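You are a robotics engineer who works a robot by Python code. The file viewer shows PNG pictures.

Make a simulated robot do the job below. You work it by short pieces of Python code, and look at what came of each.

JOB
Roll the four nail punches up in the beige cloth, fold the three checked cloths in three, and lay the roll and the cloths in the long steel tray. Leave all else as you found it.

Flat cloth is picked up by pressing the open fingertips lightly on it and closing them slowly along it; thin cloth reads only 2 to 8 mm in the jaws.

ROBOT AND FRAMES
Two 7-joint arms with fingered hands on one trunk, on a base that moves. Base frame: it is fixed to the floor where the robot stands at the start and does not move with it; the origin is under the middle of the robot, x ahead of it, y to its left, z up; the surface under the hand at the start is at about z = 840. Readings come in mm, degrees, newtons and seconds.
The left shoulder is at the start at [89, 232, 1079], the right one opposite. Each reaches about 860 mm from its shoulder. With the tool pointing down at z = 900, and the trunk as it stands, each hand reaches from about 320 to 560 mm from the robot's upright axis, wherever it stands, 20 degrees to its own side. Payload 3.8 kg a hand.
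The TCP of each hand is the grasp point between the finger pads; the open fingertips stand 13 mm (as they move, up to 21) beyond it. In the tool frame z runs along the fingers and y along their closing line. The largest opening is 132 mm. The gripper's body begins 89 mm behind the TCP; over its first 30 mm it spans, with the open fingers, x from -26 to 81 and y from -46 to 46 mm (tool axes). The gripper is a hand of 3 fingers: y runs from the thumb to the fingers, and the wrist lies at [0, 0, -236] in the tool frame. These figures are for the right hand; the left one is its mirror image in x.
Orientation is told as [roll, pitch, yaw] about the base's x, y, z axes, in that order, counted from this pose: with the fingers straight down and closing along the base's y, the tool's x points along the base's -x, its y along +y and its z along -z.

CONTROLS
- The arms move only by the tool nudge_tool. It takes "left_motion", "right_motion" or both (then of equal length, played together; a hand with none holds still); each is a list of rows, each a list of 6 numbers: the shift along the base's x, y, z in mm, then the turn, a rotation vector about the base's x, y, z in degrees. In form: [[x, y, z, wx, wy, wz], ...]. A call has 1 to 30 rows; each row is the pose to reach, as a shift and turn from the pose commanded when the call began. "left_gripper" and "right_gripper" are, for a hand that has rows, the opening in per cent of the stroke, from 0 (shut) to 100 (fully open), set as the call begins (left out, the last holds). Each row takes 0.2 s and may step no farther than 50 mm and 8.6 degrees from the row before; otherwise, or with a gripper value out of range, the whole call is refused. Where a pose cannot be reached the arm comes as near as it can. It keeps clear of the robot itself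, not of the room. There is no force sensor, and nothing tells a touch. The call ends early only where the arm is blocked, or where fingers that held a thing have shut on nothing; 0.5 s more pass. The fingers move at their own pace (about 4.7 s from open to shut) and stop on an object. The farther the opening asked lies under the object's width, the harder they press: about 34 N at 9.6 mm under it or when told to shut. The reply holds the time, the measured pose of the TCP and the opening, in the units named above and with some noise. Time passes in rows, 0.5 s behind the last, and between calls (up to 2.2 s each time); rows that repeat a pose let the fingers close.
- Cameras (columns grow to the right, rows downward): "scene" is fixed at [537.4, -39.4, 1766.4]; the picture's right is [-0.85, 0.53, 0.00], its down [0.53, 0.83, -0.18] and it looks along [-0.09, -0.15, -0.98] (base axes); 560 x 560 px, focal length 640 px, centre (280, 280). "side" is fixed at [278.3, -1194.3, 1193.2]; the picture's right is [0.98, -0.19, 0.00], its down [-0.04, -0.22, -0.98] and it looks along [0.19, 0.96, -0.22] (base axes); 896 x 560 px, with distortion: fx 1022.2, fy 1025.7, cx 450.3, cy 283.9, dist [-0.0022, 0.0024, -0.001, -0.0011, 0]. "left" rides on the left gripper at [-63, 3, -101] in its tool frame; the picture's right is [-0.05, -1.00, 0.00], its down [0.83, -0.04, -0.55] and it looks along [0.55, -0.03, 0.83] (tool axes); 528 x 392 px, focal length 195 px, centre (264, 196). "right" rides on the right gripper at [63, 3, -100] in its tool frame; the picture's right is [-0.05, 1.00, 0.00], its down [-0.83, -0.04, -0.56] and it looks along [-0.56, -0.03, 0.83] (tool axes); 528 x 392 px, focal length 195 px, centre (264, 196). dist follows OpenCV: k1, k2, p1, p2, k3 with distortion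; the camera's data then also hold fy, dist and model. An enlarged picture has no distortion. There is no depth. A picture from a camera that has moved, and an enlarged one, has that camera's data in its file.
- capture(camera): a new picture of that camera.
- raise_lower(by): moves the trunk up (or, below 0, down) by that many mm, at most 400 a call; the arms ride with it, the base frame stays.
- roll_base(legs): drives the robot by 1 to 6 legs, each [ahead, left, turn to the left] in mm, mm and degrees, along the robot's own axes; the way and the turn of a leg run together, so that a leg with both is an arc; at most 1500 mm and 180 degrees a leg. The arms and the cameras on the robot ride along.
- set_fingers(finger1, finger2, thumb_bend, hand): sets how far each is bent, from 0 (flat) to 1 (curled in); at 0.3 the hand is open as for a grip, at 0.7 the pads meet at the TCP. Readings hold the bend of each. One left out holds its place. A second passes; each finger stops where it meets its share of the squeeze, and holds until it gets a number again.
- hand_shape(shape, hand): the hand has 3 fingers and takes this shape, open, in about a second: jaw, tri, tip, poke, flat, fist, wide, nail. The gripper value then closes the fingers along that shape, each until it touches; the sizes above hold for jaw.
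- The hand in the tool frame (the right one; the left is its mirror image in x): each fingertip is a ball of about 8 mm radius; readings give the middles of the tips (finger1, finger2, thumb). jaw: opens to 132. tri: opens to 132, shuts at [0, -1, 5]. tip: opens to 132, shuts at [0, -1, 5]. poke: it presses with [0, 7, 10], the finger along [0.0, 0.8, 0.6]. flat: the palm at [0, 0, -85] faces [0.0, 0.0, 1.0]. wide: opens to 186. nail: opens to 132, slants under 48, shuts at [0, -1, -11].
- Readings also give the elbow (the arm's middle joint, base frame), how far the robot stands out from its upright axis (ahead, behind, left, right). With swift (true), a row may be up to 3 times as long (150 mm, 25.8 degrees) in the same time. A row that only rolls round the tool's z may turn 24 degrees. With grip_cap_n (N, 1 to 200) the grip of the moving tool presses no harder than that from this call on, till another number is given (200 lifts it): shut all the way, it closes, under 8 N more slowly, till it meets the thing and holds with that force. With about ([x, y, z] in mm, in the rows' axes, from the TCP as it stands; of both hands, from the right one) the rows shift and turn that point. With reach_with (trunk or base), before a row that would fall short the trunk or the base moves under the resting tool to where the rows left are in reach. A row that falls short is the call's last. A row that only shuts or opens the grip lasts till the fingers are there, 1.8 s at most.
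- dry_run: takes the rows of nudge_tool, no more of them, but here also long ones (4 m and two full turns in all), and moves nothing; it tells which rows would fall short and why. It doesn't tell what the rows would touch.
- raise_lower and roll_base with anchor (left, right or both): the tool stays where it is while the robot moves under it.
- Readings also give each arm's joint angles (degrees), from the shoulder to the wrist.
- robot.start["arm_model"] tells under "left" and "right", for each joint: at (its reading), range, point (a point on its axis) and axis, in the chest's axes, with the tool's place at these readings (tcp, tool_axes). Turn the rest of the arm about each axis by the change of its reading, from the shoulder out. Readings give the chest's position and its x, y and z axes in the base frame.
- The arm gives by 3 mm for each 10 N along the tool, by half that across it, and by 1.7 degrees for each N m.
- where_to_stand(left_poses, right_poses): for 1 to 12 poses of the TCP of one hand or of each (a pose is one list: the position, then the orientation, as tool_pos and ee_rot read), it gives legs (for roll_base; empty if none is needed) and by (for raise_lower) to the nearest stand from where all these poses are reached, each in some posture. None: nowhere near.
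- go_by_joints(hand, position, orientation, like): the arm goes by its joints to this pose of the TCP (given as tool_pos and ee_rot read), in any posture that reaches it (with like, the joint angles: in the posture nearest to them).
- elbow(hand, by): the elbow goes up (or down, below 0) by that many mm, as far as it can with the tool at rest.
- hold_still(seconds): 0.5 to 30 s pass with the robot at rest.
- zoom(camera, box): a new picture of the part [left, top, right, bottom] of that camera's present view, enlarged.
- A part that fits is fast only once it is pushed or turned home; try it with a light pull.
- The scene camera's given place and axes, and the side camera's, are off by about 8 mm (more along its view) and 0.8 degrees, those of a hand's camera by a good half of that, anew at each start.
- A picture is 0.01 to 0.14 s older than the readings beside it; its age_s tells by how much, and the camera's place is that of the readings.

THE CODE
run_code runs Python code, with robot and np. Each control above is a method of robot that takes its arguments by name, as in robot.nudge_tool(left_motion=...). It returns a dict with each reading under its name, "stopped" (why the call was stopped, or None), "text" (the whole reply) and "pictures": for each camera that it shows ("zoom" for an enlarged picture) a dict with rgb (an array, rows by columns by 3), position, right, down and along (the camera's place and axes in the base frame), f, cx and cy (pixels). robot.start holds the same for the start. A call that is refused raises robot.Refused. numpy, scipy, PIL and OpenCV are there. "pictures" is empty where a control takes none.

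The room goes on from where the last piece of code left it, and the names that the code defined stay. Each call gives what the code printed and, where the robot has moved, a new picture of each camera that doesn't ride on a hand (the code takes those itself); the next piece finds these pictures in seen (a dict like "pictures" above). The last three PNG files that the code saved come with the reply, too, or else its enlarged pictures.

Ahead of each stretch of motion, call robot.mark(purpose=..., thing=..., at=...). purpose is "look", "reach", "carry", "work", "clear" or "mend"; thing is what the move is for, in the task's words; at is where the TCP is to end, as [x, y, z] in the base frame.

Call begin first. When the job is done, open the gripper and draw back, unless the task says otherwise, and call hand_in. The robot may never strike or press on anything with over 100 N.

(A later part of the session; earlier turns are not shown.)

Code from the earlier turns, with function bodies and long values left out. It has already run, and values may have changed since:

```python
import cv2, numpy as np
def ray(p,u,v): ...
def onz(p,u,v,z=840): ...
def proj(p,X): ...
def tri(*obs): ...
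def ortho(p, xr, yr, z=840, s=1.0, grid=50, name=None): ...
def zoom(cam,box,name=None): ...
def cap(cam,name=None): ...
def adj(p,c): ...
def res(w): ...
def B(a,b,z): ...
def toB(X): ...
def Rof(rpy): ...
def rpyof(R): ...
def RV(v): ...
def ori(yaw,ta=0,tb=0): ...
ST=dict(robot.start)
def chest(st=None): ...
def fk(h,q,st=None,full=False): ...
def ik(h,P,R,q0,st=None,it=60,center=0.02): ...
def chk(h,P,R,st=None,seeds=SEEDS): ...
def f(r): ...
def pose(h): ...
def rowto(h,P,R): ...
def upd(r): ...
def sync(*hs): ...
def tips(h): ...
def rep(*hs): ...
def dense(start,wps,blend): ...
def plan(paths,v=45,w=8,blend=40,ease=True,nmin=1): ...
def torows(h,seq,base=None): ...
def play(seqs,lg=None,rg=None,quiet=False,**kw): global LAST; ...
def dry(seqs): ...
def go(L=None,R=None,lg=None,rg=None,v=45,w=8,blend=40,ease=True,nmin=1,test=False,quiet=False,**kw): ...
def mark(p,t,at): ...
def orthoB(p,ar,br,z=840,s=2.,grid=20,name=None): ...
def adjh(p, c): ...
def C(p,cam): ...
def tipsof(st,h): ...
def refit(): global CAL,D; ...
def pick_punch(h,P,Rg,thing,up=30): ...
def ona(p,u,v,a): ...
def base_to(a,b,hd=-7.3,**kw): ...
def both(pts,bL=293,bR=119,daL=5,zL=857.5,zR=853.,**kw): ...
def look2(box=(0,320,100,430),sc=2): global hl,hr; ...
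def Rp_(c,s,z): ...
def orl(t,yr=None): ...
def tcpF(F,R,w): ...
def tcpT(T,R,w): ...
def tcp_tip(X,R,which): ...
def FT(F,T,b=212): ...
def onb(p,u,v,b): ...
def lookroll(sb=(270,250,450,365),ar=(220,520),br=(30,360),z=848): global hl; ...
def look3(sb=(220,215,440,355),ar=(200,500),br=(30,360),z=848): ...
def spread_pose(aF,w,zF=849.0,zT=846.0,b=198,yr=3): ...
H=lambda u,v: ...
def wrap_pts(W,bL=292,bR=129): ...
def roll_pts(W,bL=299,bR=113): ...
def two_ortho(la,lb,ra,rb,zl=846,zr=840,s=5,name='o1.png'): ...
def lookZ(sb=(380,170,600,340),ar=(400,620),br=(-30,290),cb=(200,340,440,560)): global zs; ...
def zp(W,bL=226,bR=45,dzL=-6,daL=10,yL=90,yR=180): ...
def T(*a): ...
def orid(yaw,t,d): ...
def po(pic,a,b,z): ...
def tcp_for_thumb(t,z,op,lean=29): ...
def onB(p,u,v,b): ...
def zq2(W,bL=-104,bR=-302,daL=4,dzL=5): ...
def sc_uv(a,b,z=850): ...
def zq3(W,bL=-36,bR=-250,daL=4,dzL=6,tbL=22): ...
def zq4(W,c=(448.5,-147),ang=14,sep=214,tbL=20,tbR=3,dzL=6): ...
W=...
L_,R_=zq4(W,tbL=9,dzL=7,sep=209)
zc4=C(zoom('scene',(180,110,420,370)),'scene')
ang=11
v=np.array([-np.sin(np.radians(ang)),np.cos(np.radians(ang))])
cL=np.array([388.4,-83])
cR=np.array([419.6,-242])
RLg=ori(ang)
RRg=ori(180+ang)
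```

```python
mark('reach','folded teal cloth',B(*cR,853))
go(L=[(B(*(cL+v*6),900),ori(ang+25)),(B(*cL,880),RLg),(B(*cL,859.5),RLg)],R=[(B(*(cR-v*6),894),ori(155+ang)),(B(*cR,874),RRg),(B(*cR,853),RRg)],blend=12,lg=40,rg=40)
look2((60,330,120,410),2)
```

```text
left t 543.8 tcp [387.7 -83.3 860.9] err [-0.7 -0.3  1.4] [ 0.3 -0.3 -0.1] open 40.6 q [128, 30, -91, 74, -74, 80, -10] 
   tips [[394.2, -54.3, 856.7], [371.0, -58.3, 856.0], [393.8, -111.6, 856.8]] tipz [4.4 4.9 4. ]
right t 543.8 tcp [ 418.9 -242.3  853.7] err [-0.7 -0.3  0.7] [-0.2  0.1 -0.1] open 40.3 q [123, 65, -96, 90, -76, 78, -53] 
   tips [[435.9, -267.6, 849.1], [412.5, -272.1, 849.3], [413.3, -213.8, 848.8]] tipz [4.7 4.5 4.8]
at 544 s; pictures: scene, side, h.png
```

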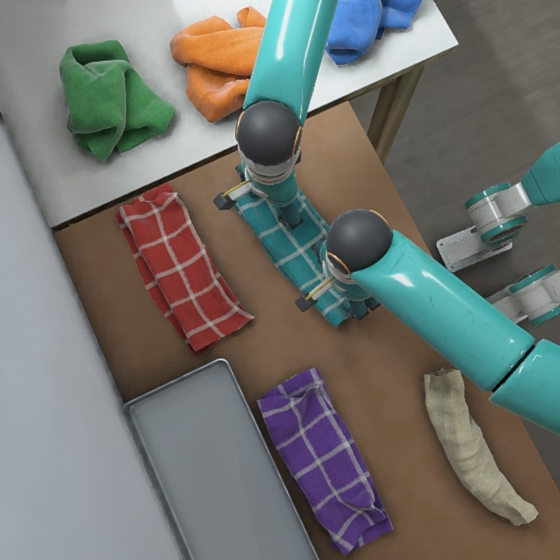

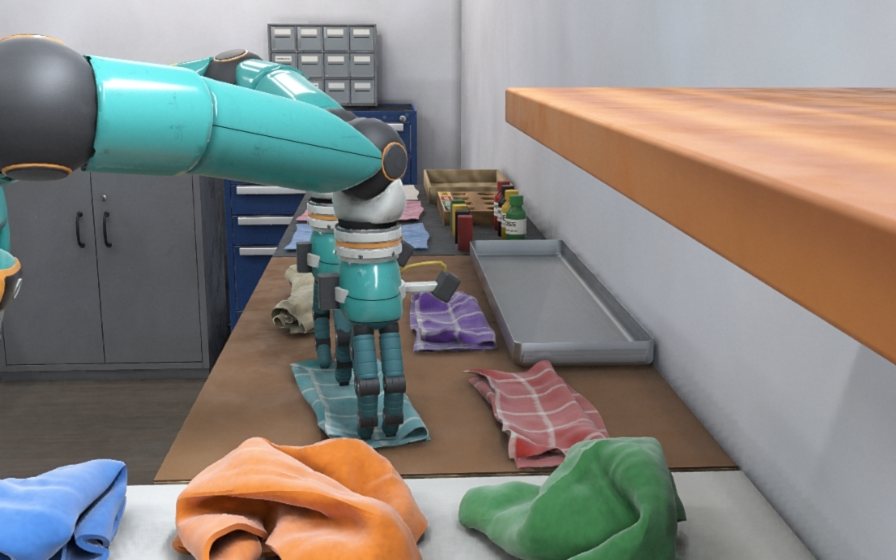

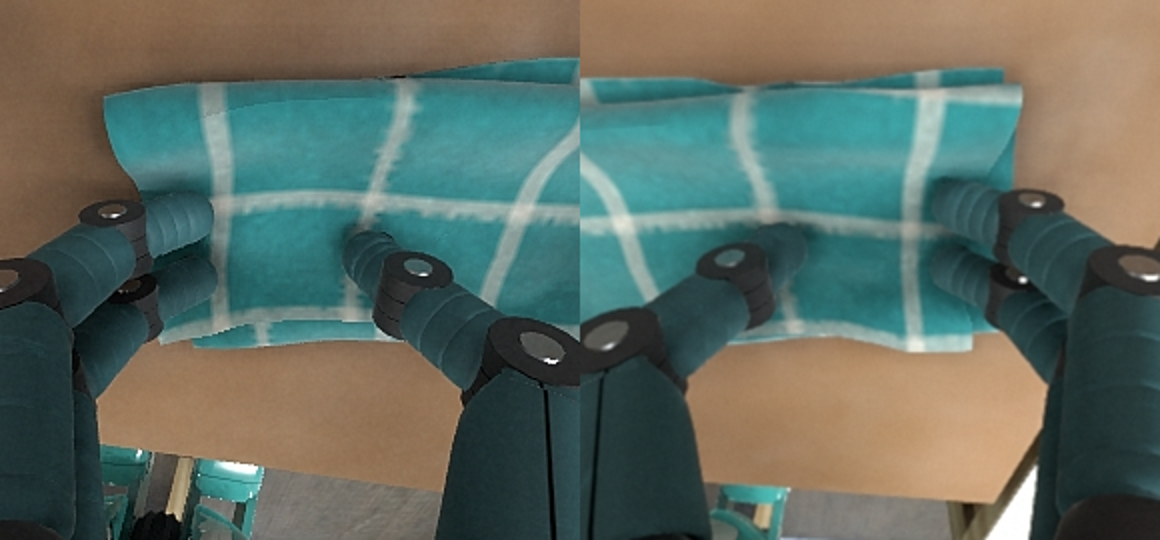

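```python
mark('work','folded teal cloth',B(*(cR+v*16),850))
play({'left':[(B(*cL,858),RLg)],'right':[(B(*cR,850),RRg)]})
```

```text
left t 544.3 tcp [387.6 -83.3 861. ] err [-0.8 -0.3  3. ] [ 0.3 -0.3 -0.1] open 40.0 q [128, 30, -91, 74, -74, 80, -10] 
   tips [[394.1, -54.3, 856.8], [370.9, -58.3, 856.1], [393.7, -111.6, 856.9]] tipz [4.4 4.9 4. ]
right t 544.3 tcp [ 418.9 -242.6  853.2] err [-0.7 -0.6  3.2] [-0.3 -0.1 -0.2] open 40.6 q [123, 65, -96, 90, -76, 78, -53] 
   tips [[435.9, -267.9, 848.6], [412.5, -272.4, 848.8], [413.4, -214.1, 848.2]] tipz [4.7 4.5 4.8]
at 544 s; pictures: scene, side
```

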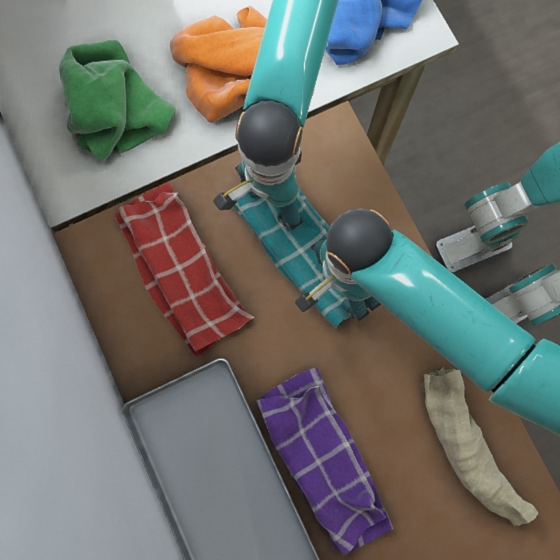

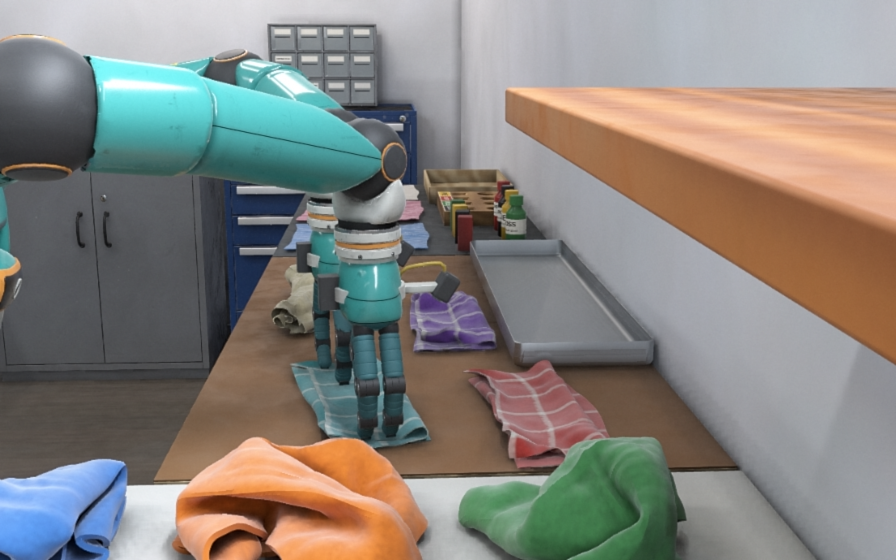

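```python
ks=[.2,.36,.52,.68,.84,1,1,1]
play({'left':[(B(*(cL-v*16*k),858+.6*k),RLg) for k in ks],'right':[(B(*(cR+v*16*k),850.2+.6*k),RRg) for k in ks]},lg=0,rg=0,grip_cap_n=22)
look2((60,330,120,410),2)
zs=C(zoom('side',(280,330,460,460),'z1.png'),'side')
```

```text
left t 546.4 tcp [391.1 -98.6 861.9] err [-0.4  0.1  3.3] [-0.2 -0.1 -0.1] open 0.0 q [128, 28, -91, 70, -74, 81, -11] 
   tips [[400.8, -86.6, 855.8], [378.2, -91.3, 855.5], [393.1, -108.4, 855.8]] tipz [6.1 6.3 6.1]
right t 546.4 tcp [ 415.8 -225.7  854.6] err [-0.7  0.6  3.8] [-0.1 -0.  -0.2] open 0.0 q [123, 63, -95, 90, -76, 78, -50] 
   tips [[429.2, -233.1, 847.5], [405.7, -238.2, 849.0], [414.4, -217.1, 848.9]] tipz [7.1 5.6 5.7]
at 547 s; pictures: scene, side, h.png, z1.png
```

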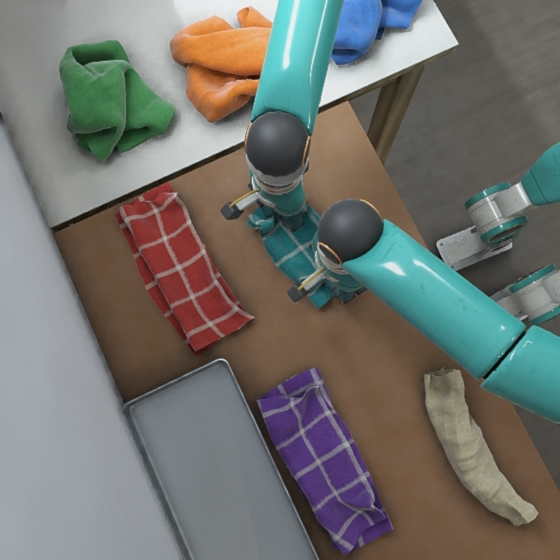

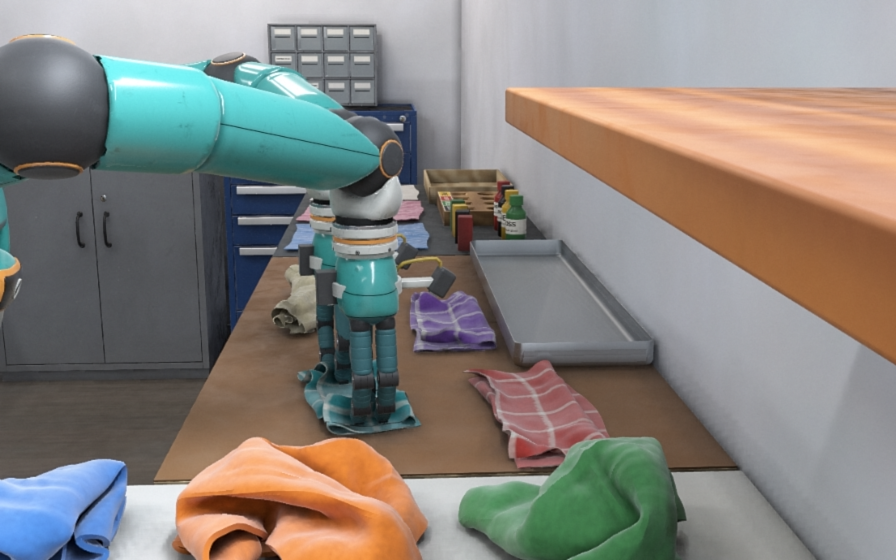

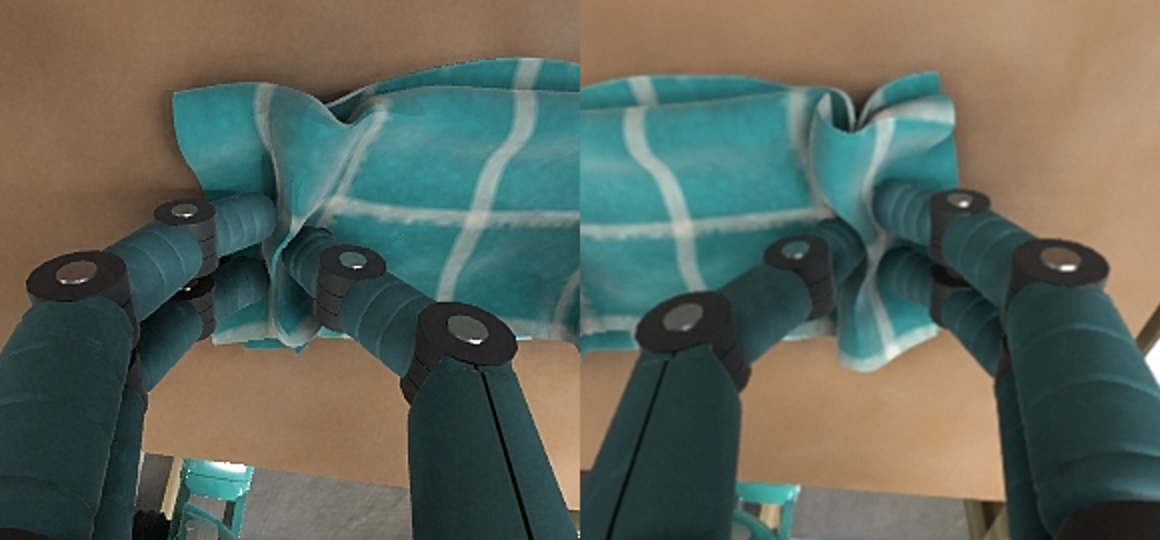

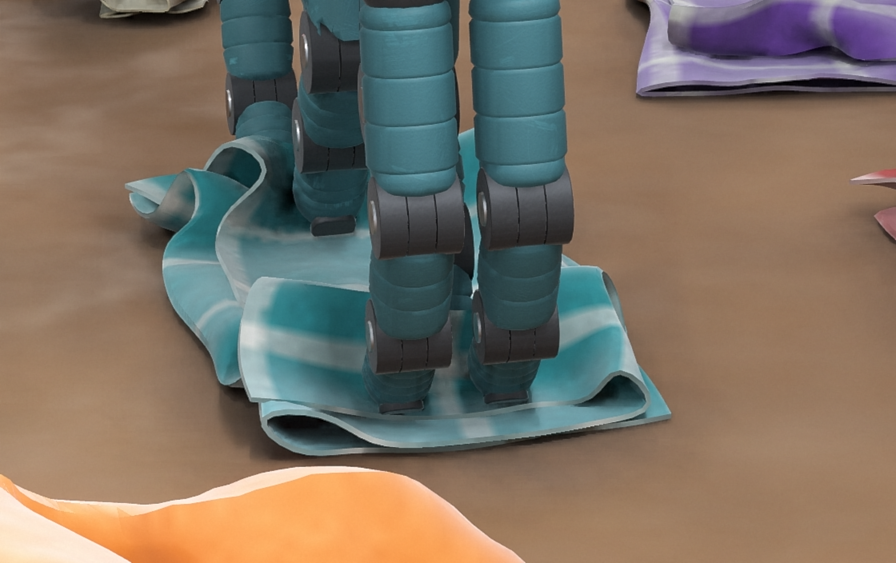

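```python
mark('carry','folded teal cloth',B(660,30,860))
pL=np.array([391.5,-98.7]);pR=np.array([416.5,-226.3])
go(L=[(B(*pL,875),RLg),(B(*(pL+[14,4]),925),ori(6))],R=[(B(*pR,868),RRg),(B(*(pR+[2,2]),918),ori(186))],v=16,blend=15)
look2((20,330,100,430),2)
zs=C(zoom('side',(280,280,460,440),'z1.png'),'side')
```

```text
left t 549.0 tcp [405.  -95.2 925.4] err [-0.5 -0.5  0.4] [-0.2 -0.2 -0. ] open 0.0 q [132, 28, -87, 65, -71, 88, -20] 
   tips [[416.5, -87.9, 920.4], [391.7, -89.4, 921.3], [405.8, -102.8, 921.1]] tipz [5.  4.  4.3]
right t 549.0 tcp [ 417.9 -224.3  918.6] err [-0.6 -0.   0.6] [ 0.2  0.  -0.1] open 0.0 q [129, 64, -94, 88, -71, 84, -47] 
   tips [[431.3, -229.5, 913.3], [406.7, -231.8, 913.4], [417.6, -216.3, 913.6]] tipz [5.3 5.2 5. ]
at 549 s; pictures: scene, side, h.png, z1.png
```

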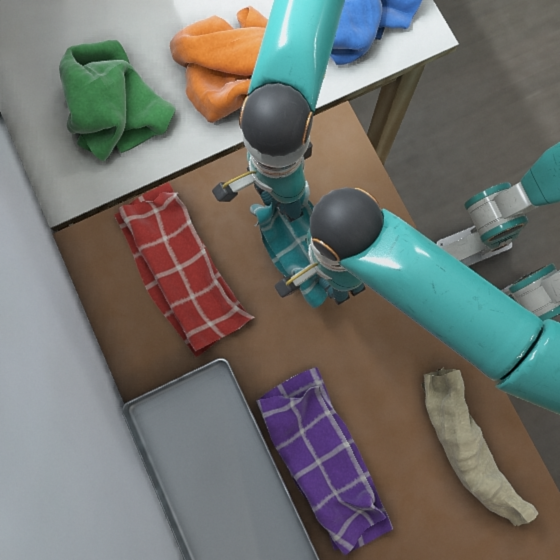

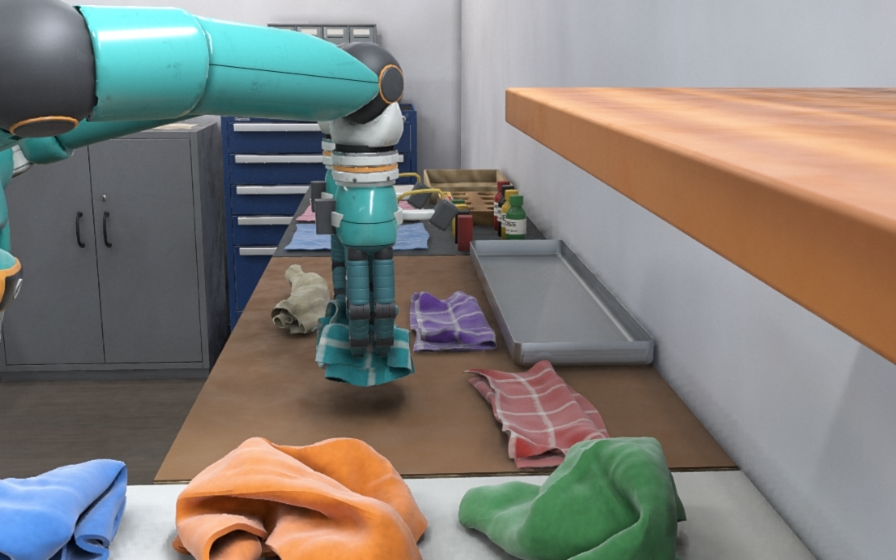

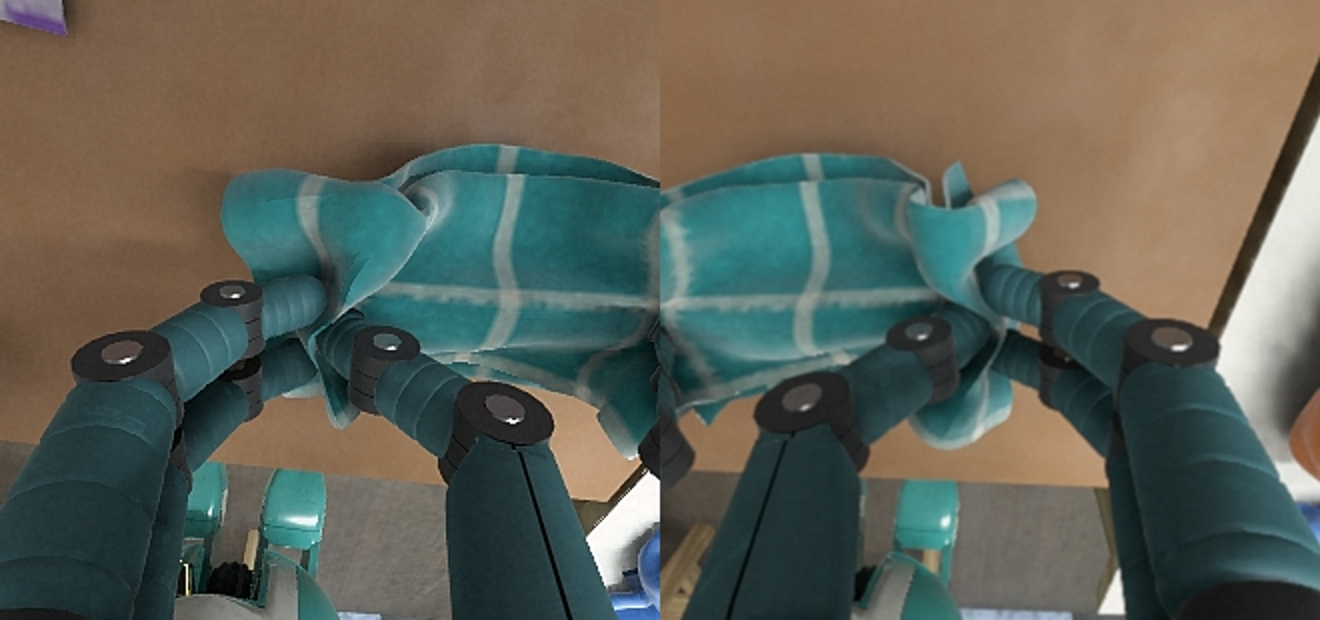

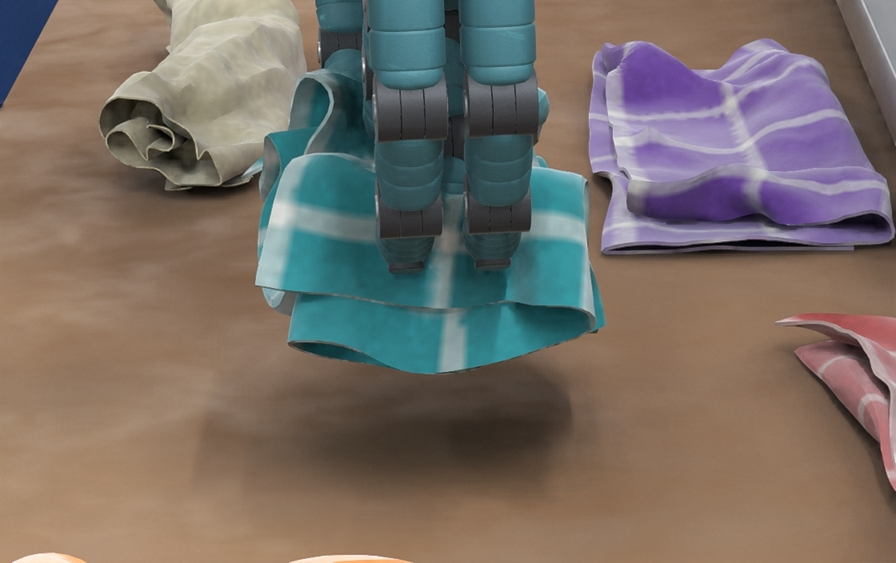

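```python
sdC=C(cap('side'),'side')
for uv in((100,300),(85,380),(50,420),(0,475)):print(uv,onB(sdC,*uv,-36))
print(ST['stands out'])
sc_=C(zoom('scene',(420,140,560,360),'z3.png'),'scene')
for uv in((437,240),(452,270),(472,310),(488,337)):print(uv,toB(onz(C(cap('scene'),'scene'),*uv,20)))
```

```text
(100, 300) [124.1 -36.  920.3]
(85, 380) [101.3 -36.  828.8]
(50, 420) [ 59.5 -36.  782.5]
(0, 475) [ -1.1 -36.  717.9]
[660.0, 280.0, 300.0, 470.0]
(437, 240) [ -50.8 -182.8   20. ]
(452, 270) [-47.2 -88.7  20. ]
(472, 310) [-42.5  34.   20. ]
(488, 337) [-45.4 118.3  20. ]
at 549 s; pictures: z3.png
```

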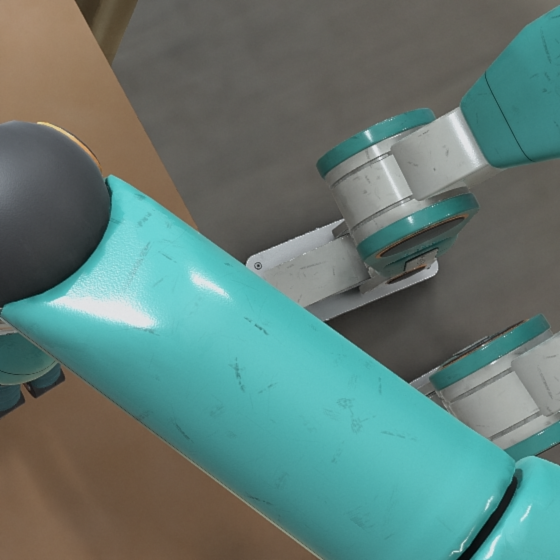

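```python
base_to(0,-40)
s=go(L=[(B(625,40,945),ori(3,-6,0)),(B(663,160,915),ori(0,-13,0))],R=[(B(626,-90,938),ori(183,-6,0)),(B(659,30,908),ori(180,-13,0))],v=35,test=True)
print(np.round([np.linalg.norm(a[0]-b[0]) for a,b in zip(s['left'],s['right'])]))
```

```text
[149.57536350508903, -5.1967338337025835, 0.40000000000000036] None [  1.2 -40.9   0. ] [-4.0, -40.7, -7.2]
left t 550.7 tcp [557.2 -98.2 925.1] err [0. 0. 0.] [0. 0. 0.] open 0.0 q [133, 28, -87, 65, -71, 88, -20] 
   tips [[568.7, -90.8, 920.1], [543.9, -92.4, 921.1], [558.0, -105.8, 920.8]] tipz [5.  4.  4.3]
right t 550.7 tcp [ 571.  -227.1  917.7] err [0. 0. 0.] [0. 0. 0.] open 0.0 q [129, 64, -94, 88, -71, 84, -47] 
   tips [[584.4, -232.2, 912.4], [559.8, -234.6, 912.5], [570.6, -219.1, 912.7]] tipz [5.3 5.2 5. ]
10 rows every row is in reach
[130. 129. 129. 129. 128. 129. 129. 130. 130. 130.]
at 551 s; pictures: scene, side
```

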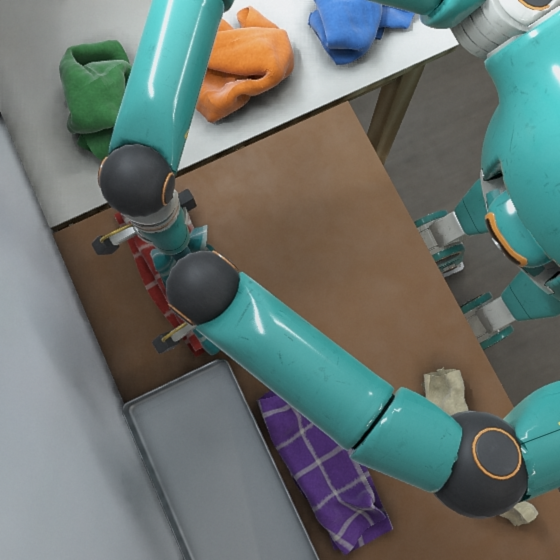

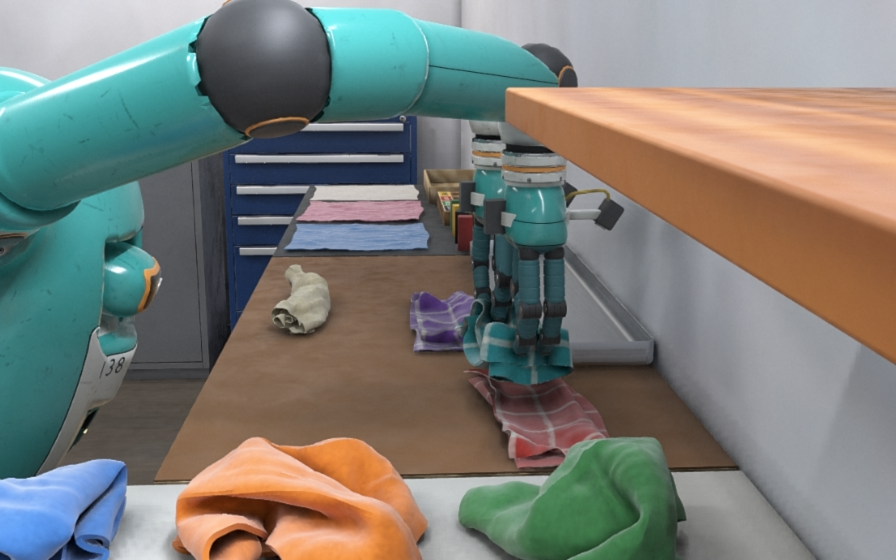

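```python
mark('carry','folded teal cloth',B(659,25,858))
go(L=[(B(625,35,945),ori(3,-7,0)),(B(662,155,912),ori(0,-14,0))],R=[(B(626,-95,938),ori(183,-7,0)),(B(658,25,905),ori(180,-14,0))],v=35)
look2((0,392,0,528),1.5)
zs=C(zoom('side',(470,200,690,380),'z1.png'),'side')
```

```text
left t 553.2 tcp [661.4 154.9 912.8] err [-0.6 -0.1  0.8] [ 0.1 -0.1  0. ] open 0.0 q [125, 60, -90, 78, -84, 76, -45] 
   tips [[674.4, 161.0, 910.9], [650.1, 162.1, 905.9], [662.4, 147.3, 908.6]] tipz [5.  4.  4.3]
right t 553.2 tcp [657.9  25.1 905.7] err [-0.1  0.1  0.7] [-0.1  0.  -0.1] open 0.0 q [132, 20, -94, 46, -78, 78, -36] 
   tips [[671.6, 18.6, 903.7], [647.6, 18.8, 897.8], [659.7, 33.1, 901.0]] tipz [5.3 5.2 5. ]
at 553 s; pictures: scene, side, h.png, z1.png
```

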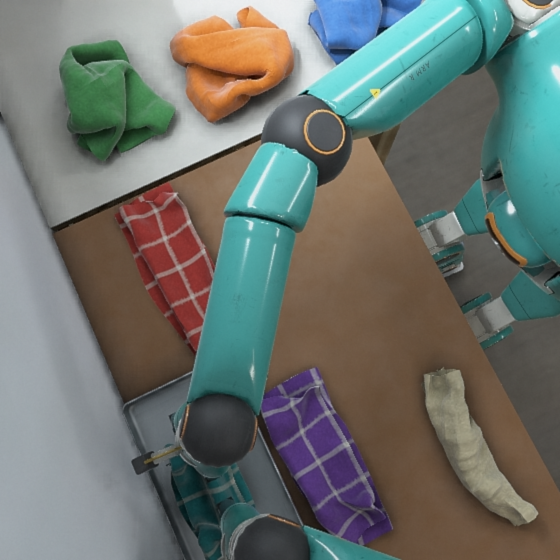

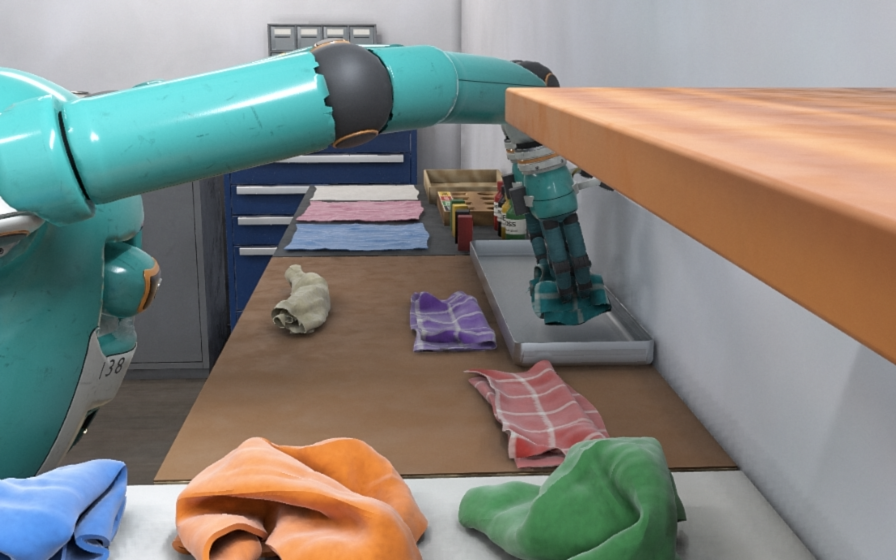

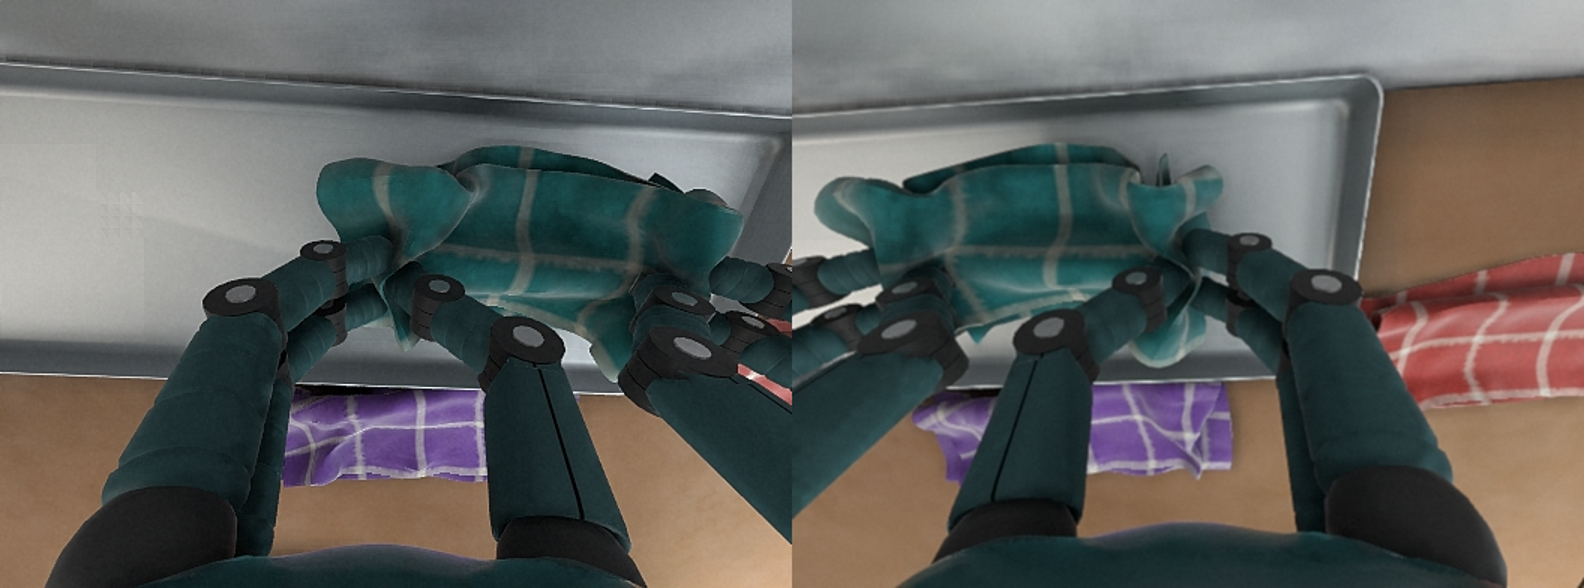

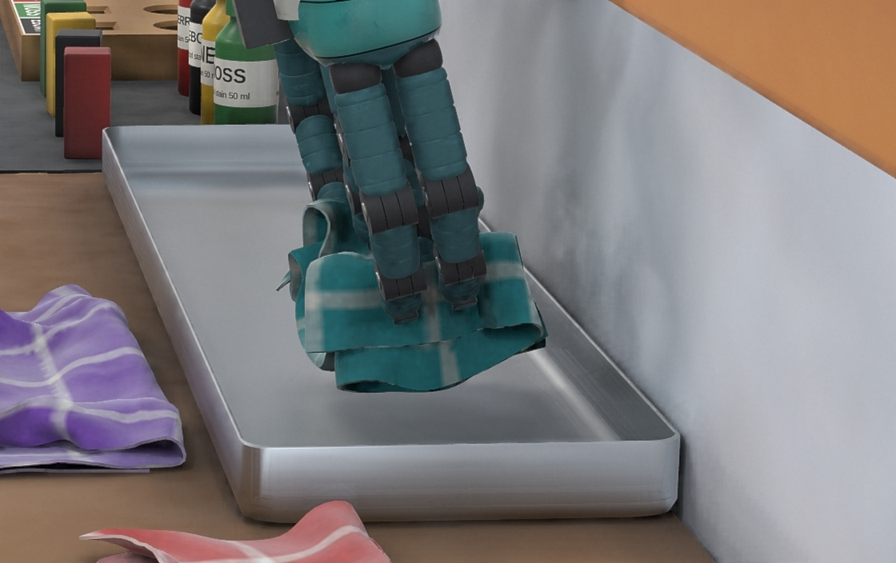

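```python
RLt=ori(0,-13,0);RRt=ori(180,-13,0)
def pp(aL,aR,c,sep,zL,zR): return (B(aL,c+sep/2,zL),RLt),(B(aR,c-sep/2,zR),RRt)
W=[pp(662,658,90,132,900,893),pp(661,657,90,131,890,883),pp(660,656,90,124,882,875),pp(659,655,90,120,875,868),pp(658,654,90,122,869,862),pp(658,654,90,128,865.5,858)]
play({'left':[w[0] for w in W],'right':[w[1] for w in W]})
look2((40,330,100,430),2)
zs=C(zoom('side',(490,250,660,375),'z1.png'),'side')
```

```text
left t 554.9 tcp [657.4 153.6 867.4] err [-0.6 -0.4  1.9] [ 0.  0. -0.] open 0.0 q [121, 59, -91, 79, -86, 72, -44] 
   tips [[670.4, 159.7, 865.3], [646.0, 160.8, 860.7], [658.4, 146.0, 863.2]] tipz [5.  4.  4.3]
right t 554.9 tcp [653.3  26.1 860.2] err [-0.7  0.1  2.2] [-0.  0. -0.] open 0.0 q [128, 19, -95, 48, -80, 74, -34] 
   tips [[666.9, 19.6, 857.9], [642.9, 19.8, 852.5], [654.9, 34.1, 855.4]] tipz [5.3 5.2 5. ]
at 555 s; pictures: scene, side, h.png, z1.png
```

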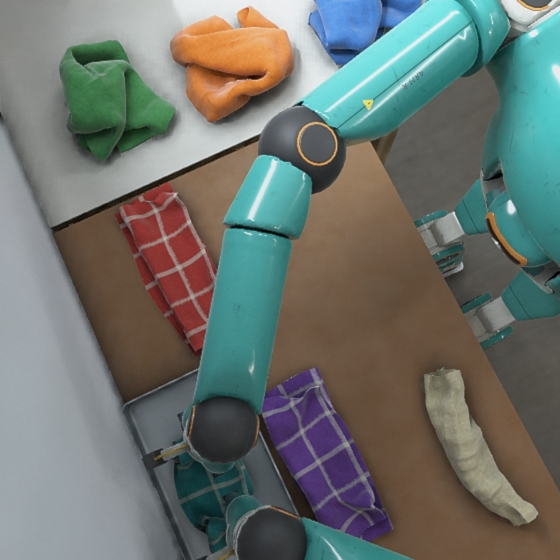

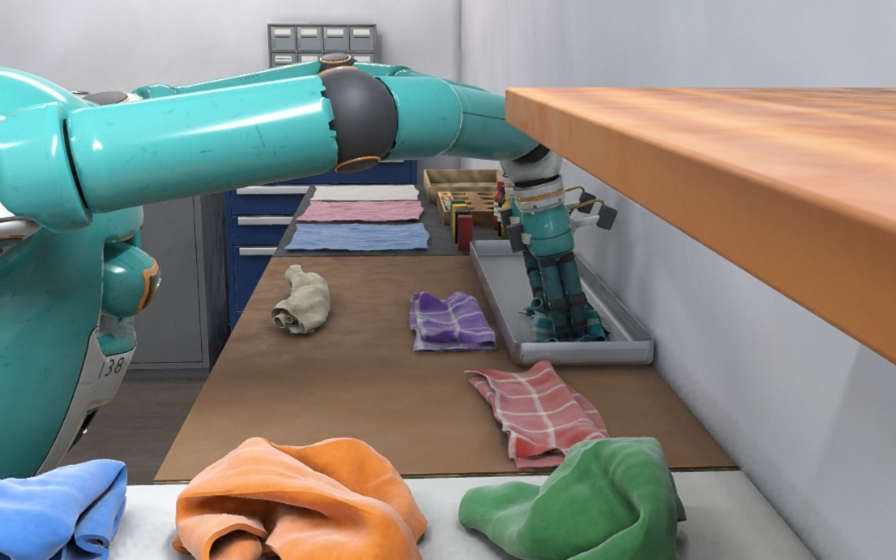

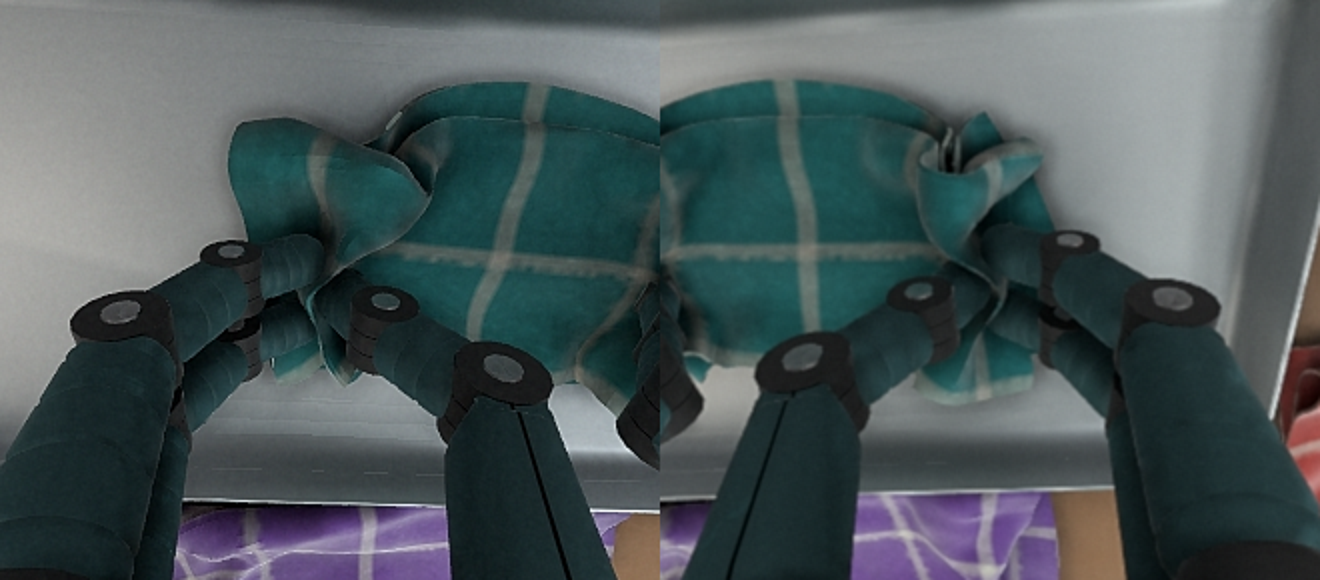

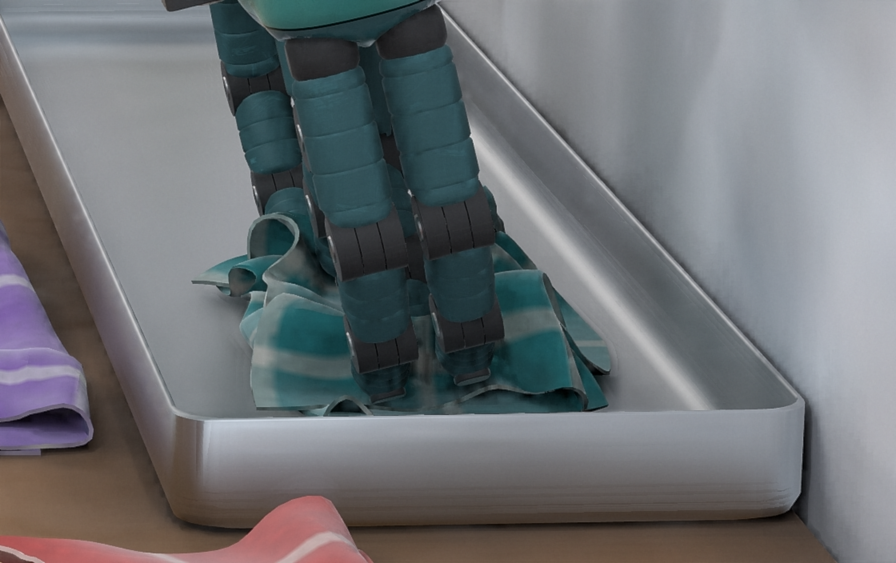

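```python
mark('clear','folded teal cloth',B(654,5,858))
RLt=ori(0,-10,0);RRt=ori(180,-10,0)
ks=[.05,.2,.36,.52,.68,.84,1,1]
W=[((B(658,154+18*k,865),ori(0,-13+3*min(1,2*k+.3),0)),(B(654,26-18*k,857.7),ori(180,-13+3*min(1,2*k+.3),0))) for k in ks]
play({'left':[w[0] for w in W],'right':[w[1] for w in W]},lg=41,rg=41)
look2((40,330,100,430),2)
zs=C(zoom('side',(490,250,660,375),'z1.png'),'side')
```

```text
left t 557.0 tcp [657.3 171.3 867.6] err [-0.7 -0.7  2.6] [-0.  -0.2 -0. ] open 41.7 q [120, 60, -90, 76, -83, 75, -48] 
   tips [[670.2, 200.3, 864.6], [647.1, 200.8, 860.3], [657.6, 140.9, 864.3]] tipz [5.2 5.4 3.3]
right t 557.0 tcp [653.5   7.4 859.5] err [-0.5 -0.6  1.8] [-0.  -0.2 -0.1] open 42.0 q [128, 21, -94, 47, -78, 76, -37] 
   tips [[665.9, -21.3, 856.5], [642.7, -21.4, 852.3], [654.1, 37.4, 856.4]] tipz [5.2 5.2 3.2]
at 557 s; pictures: scene, side, h.png, z1.png
```

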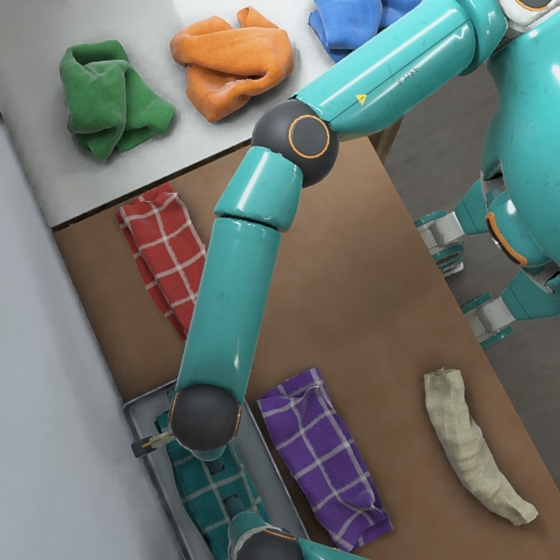

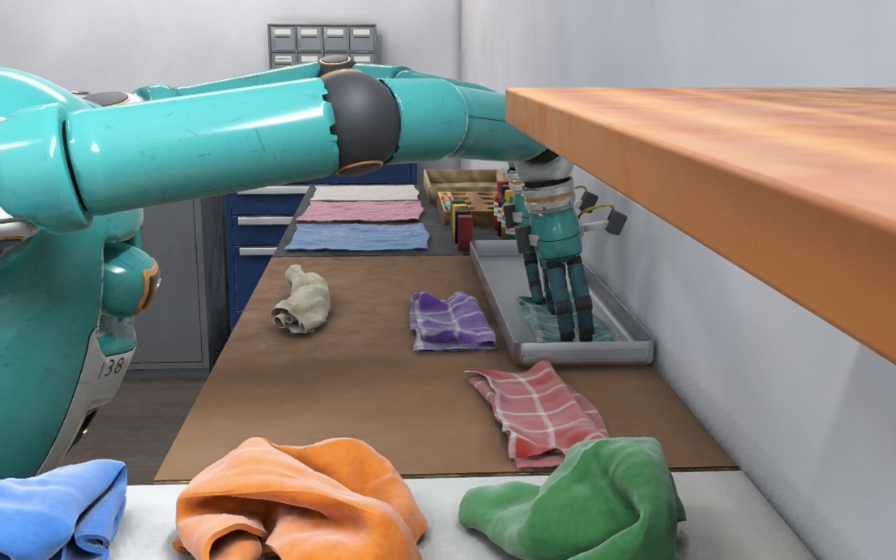

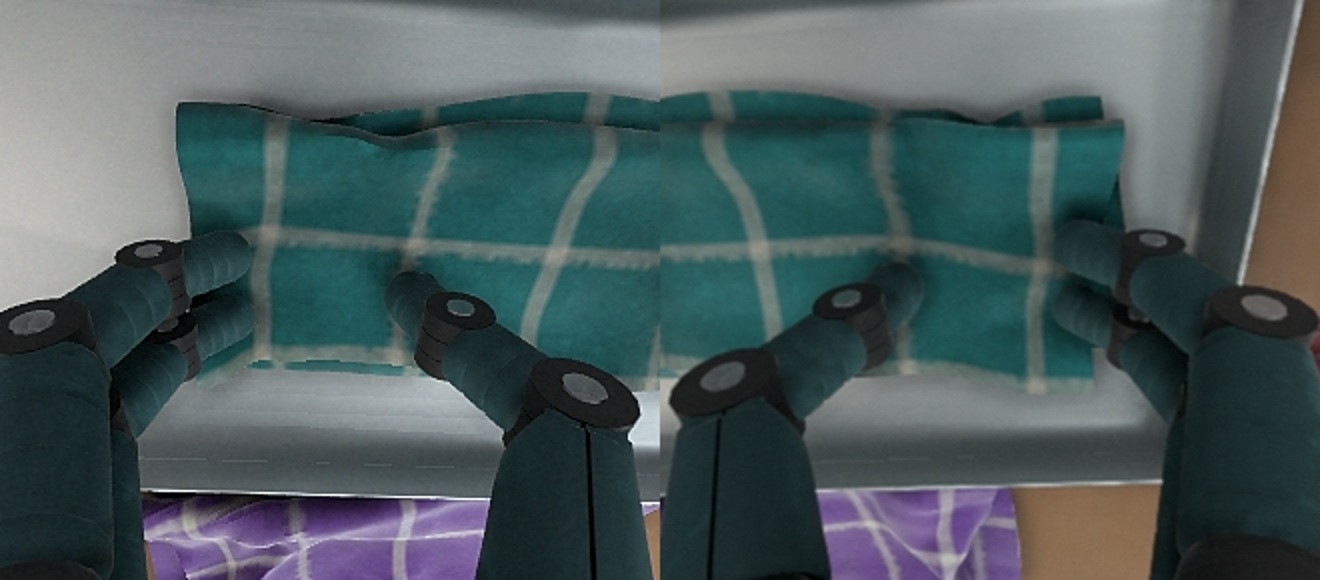

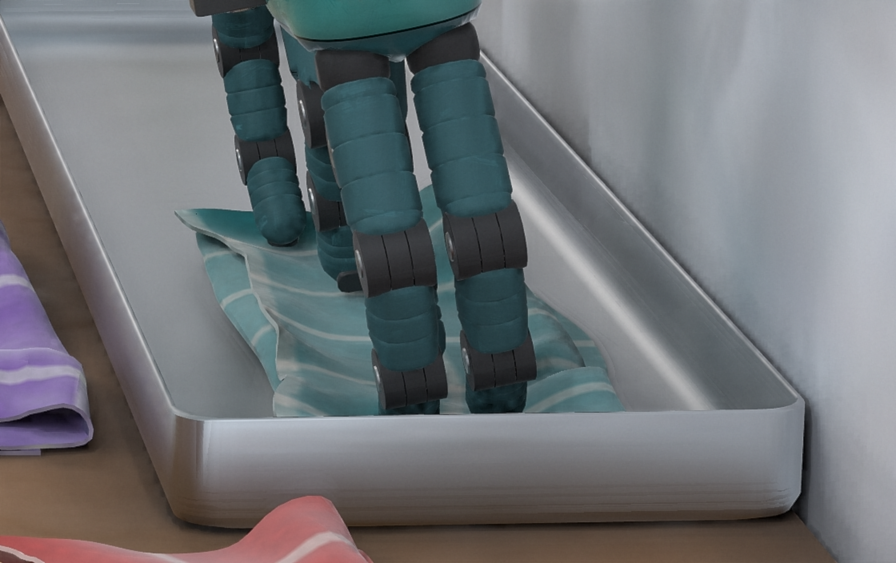

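```python
mark('reach','folded red cloth',B(585,-292,853))
s=go(L=[(B(655,168,915),ori(0,-11,0)),(B(585,-90,925),ori(3,-2,0)),(B(573,-127,888),ori(4))],R=[(B(651,4,908),ori(180,-11,0)),(B(594,-255,918),ori(183,-2,0)),(B(583,-292,881),ori(184))],v=42,blend=30,test=True)
print(np.round([np.linalg.norm(a[0]-b[0]) for a,b in zip(s['left'],s['right'])]))
print([toB(a[0]).round().tolist() for a in s['left']])
if 'short' not in dry(s):
    play(s)
    look2((20,330,100,430),2)
    two_ortho((500,650),(-180,-60),(510,660),(-360,-240),zl=848,zr=842,s=5)
```

```text
11 rows every row is in reach
[164. 164. 164. 164. 164. 165. 165. 165. 165. 165. 165.]
[[657.0, 171.0, 883.0], [652.0, 156.0, 912.0], [642.0, 119.0, 917.0], [632.0, 82.0, 918.0], [621.0, 44.0, 920.0], [611.0, 7.0, 921.0], [601.0, -31.0, 923.0], [591.0, -69.0, 924.0], [581.0, -101.0, 913.0], [576.0, -119.0, 896.0], [573.0, -127.0, 888.0]]
left t 559.7 tcp [ 572.7 -126.7  888.7] err [-0.3  0.3  0.7] [ 0.  -0.3 -0.1] open 42.1 q [129, 20, -87, 54, -74, 87, -26] 
   tips [[583.0, -96.9, 883.6], [559.5, -98.0, 883.2], [574.6, -157.0, 885.4]] tipz [5.2 5.4 3.3]
right t 559.7 tcp [ 582.2 -292.4  881.6] err [-0.8 -0.4  0.6] [ 0.  -0.1 -0.1] open 41.8 q [125, 70, -96, 86, -74, 81, -53] 
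   tips [[595.9, -320.2, 876.4], [572.4, -321.9, 876.4], [580.1, -262.5, 878.4]] tipz [5.2 5.2 3.2]
at 560 s; pictures: scene, side, h.png, o1.png
```

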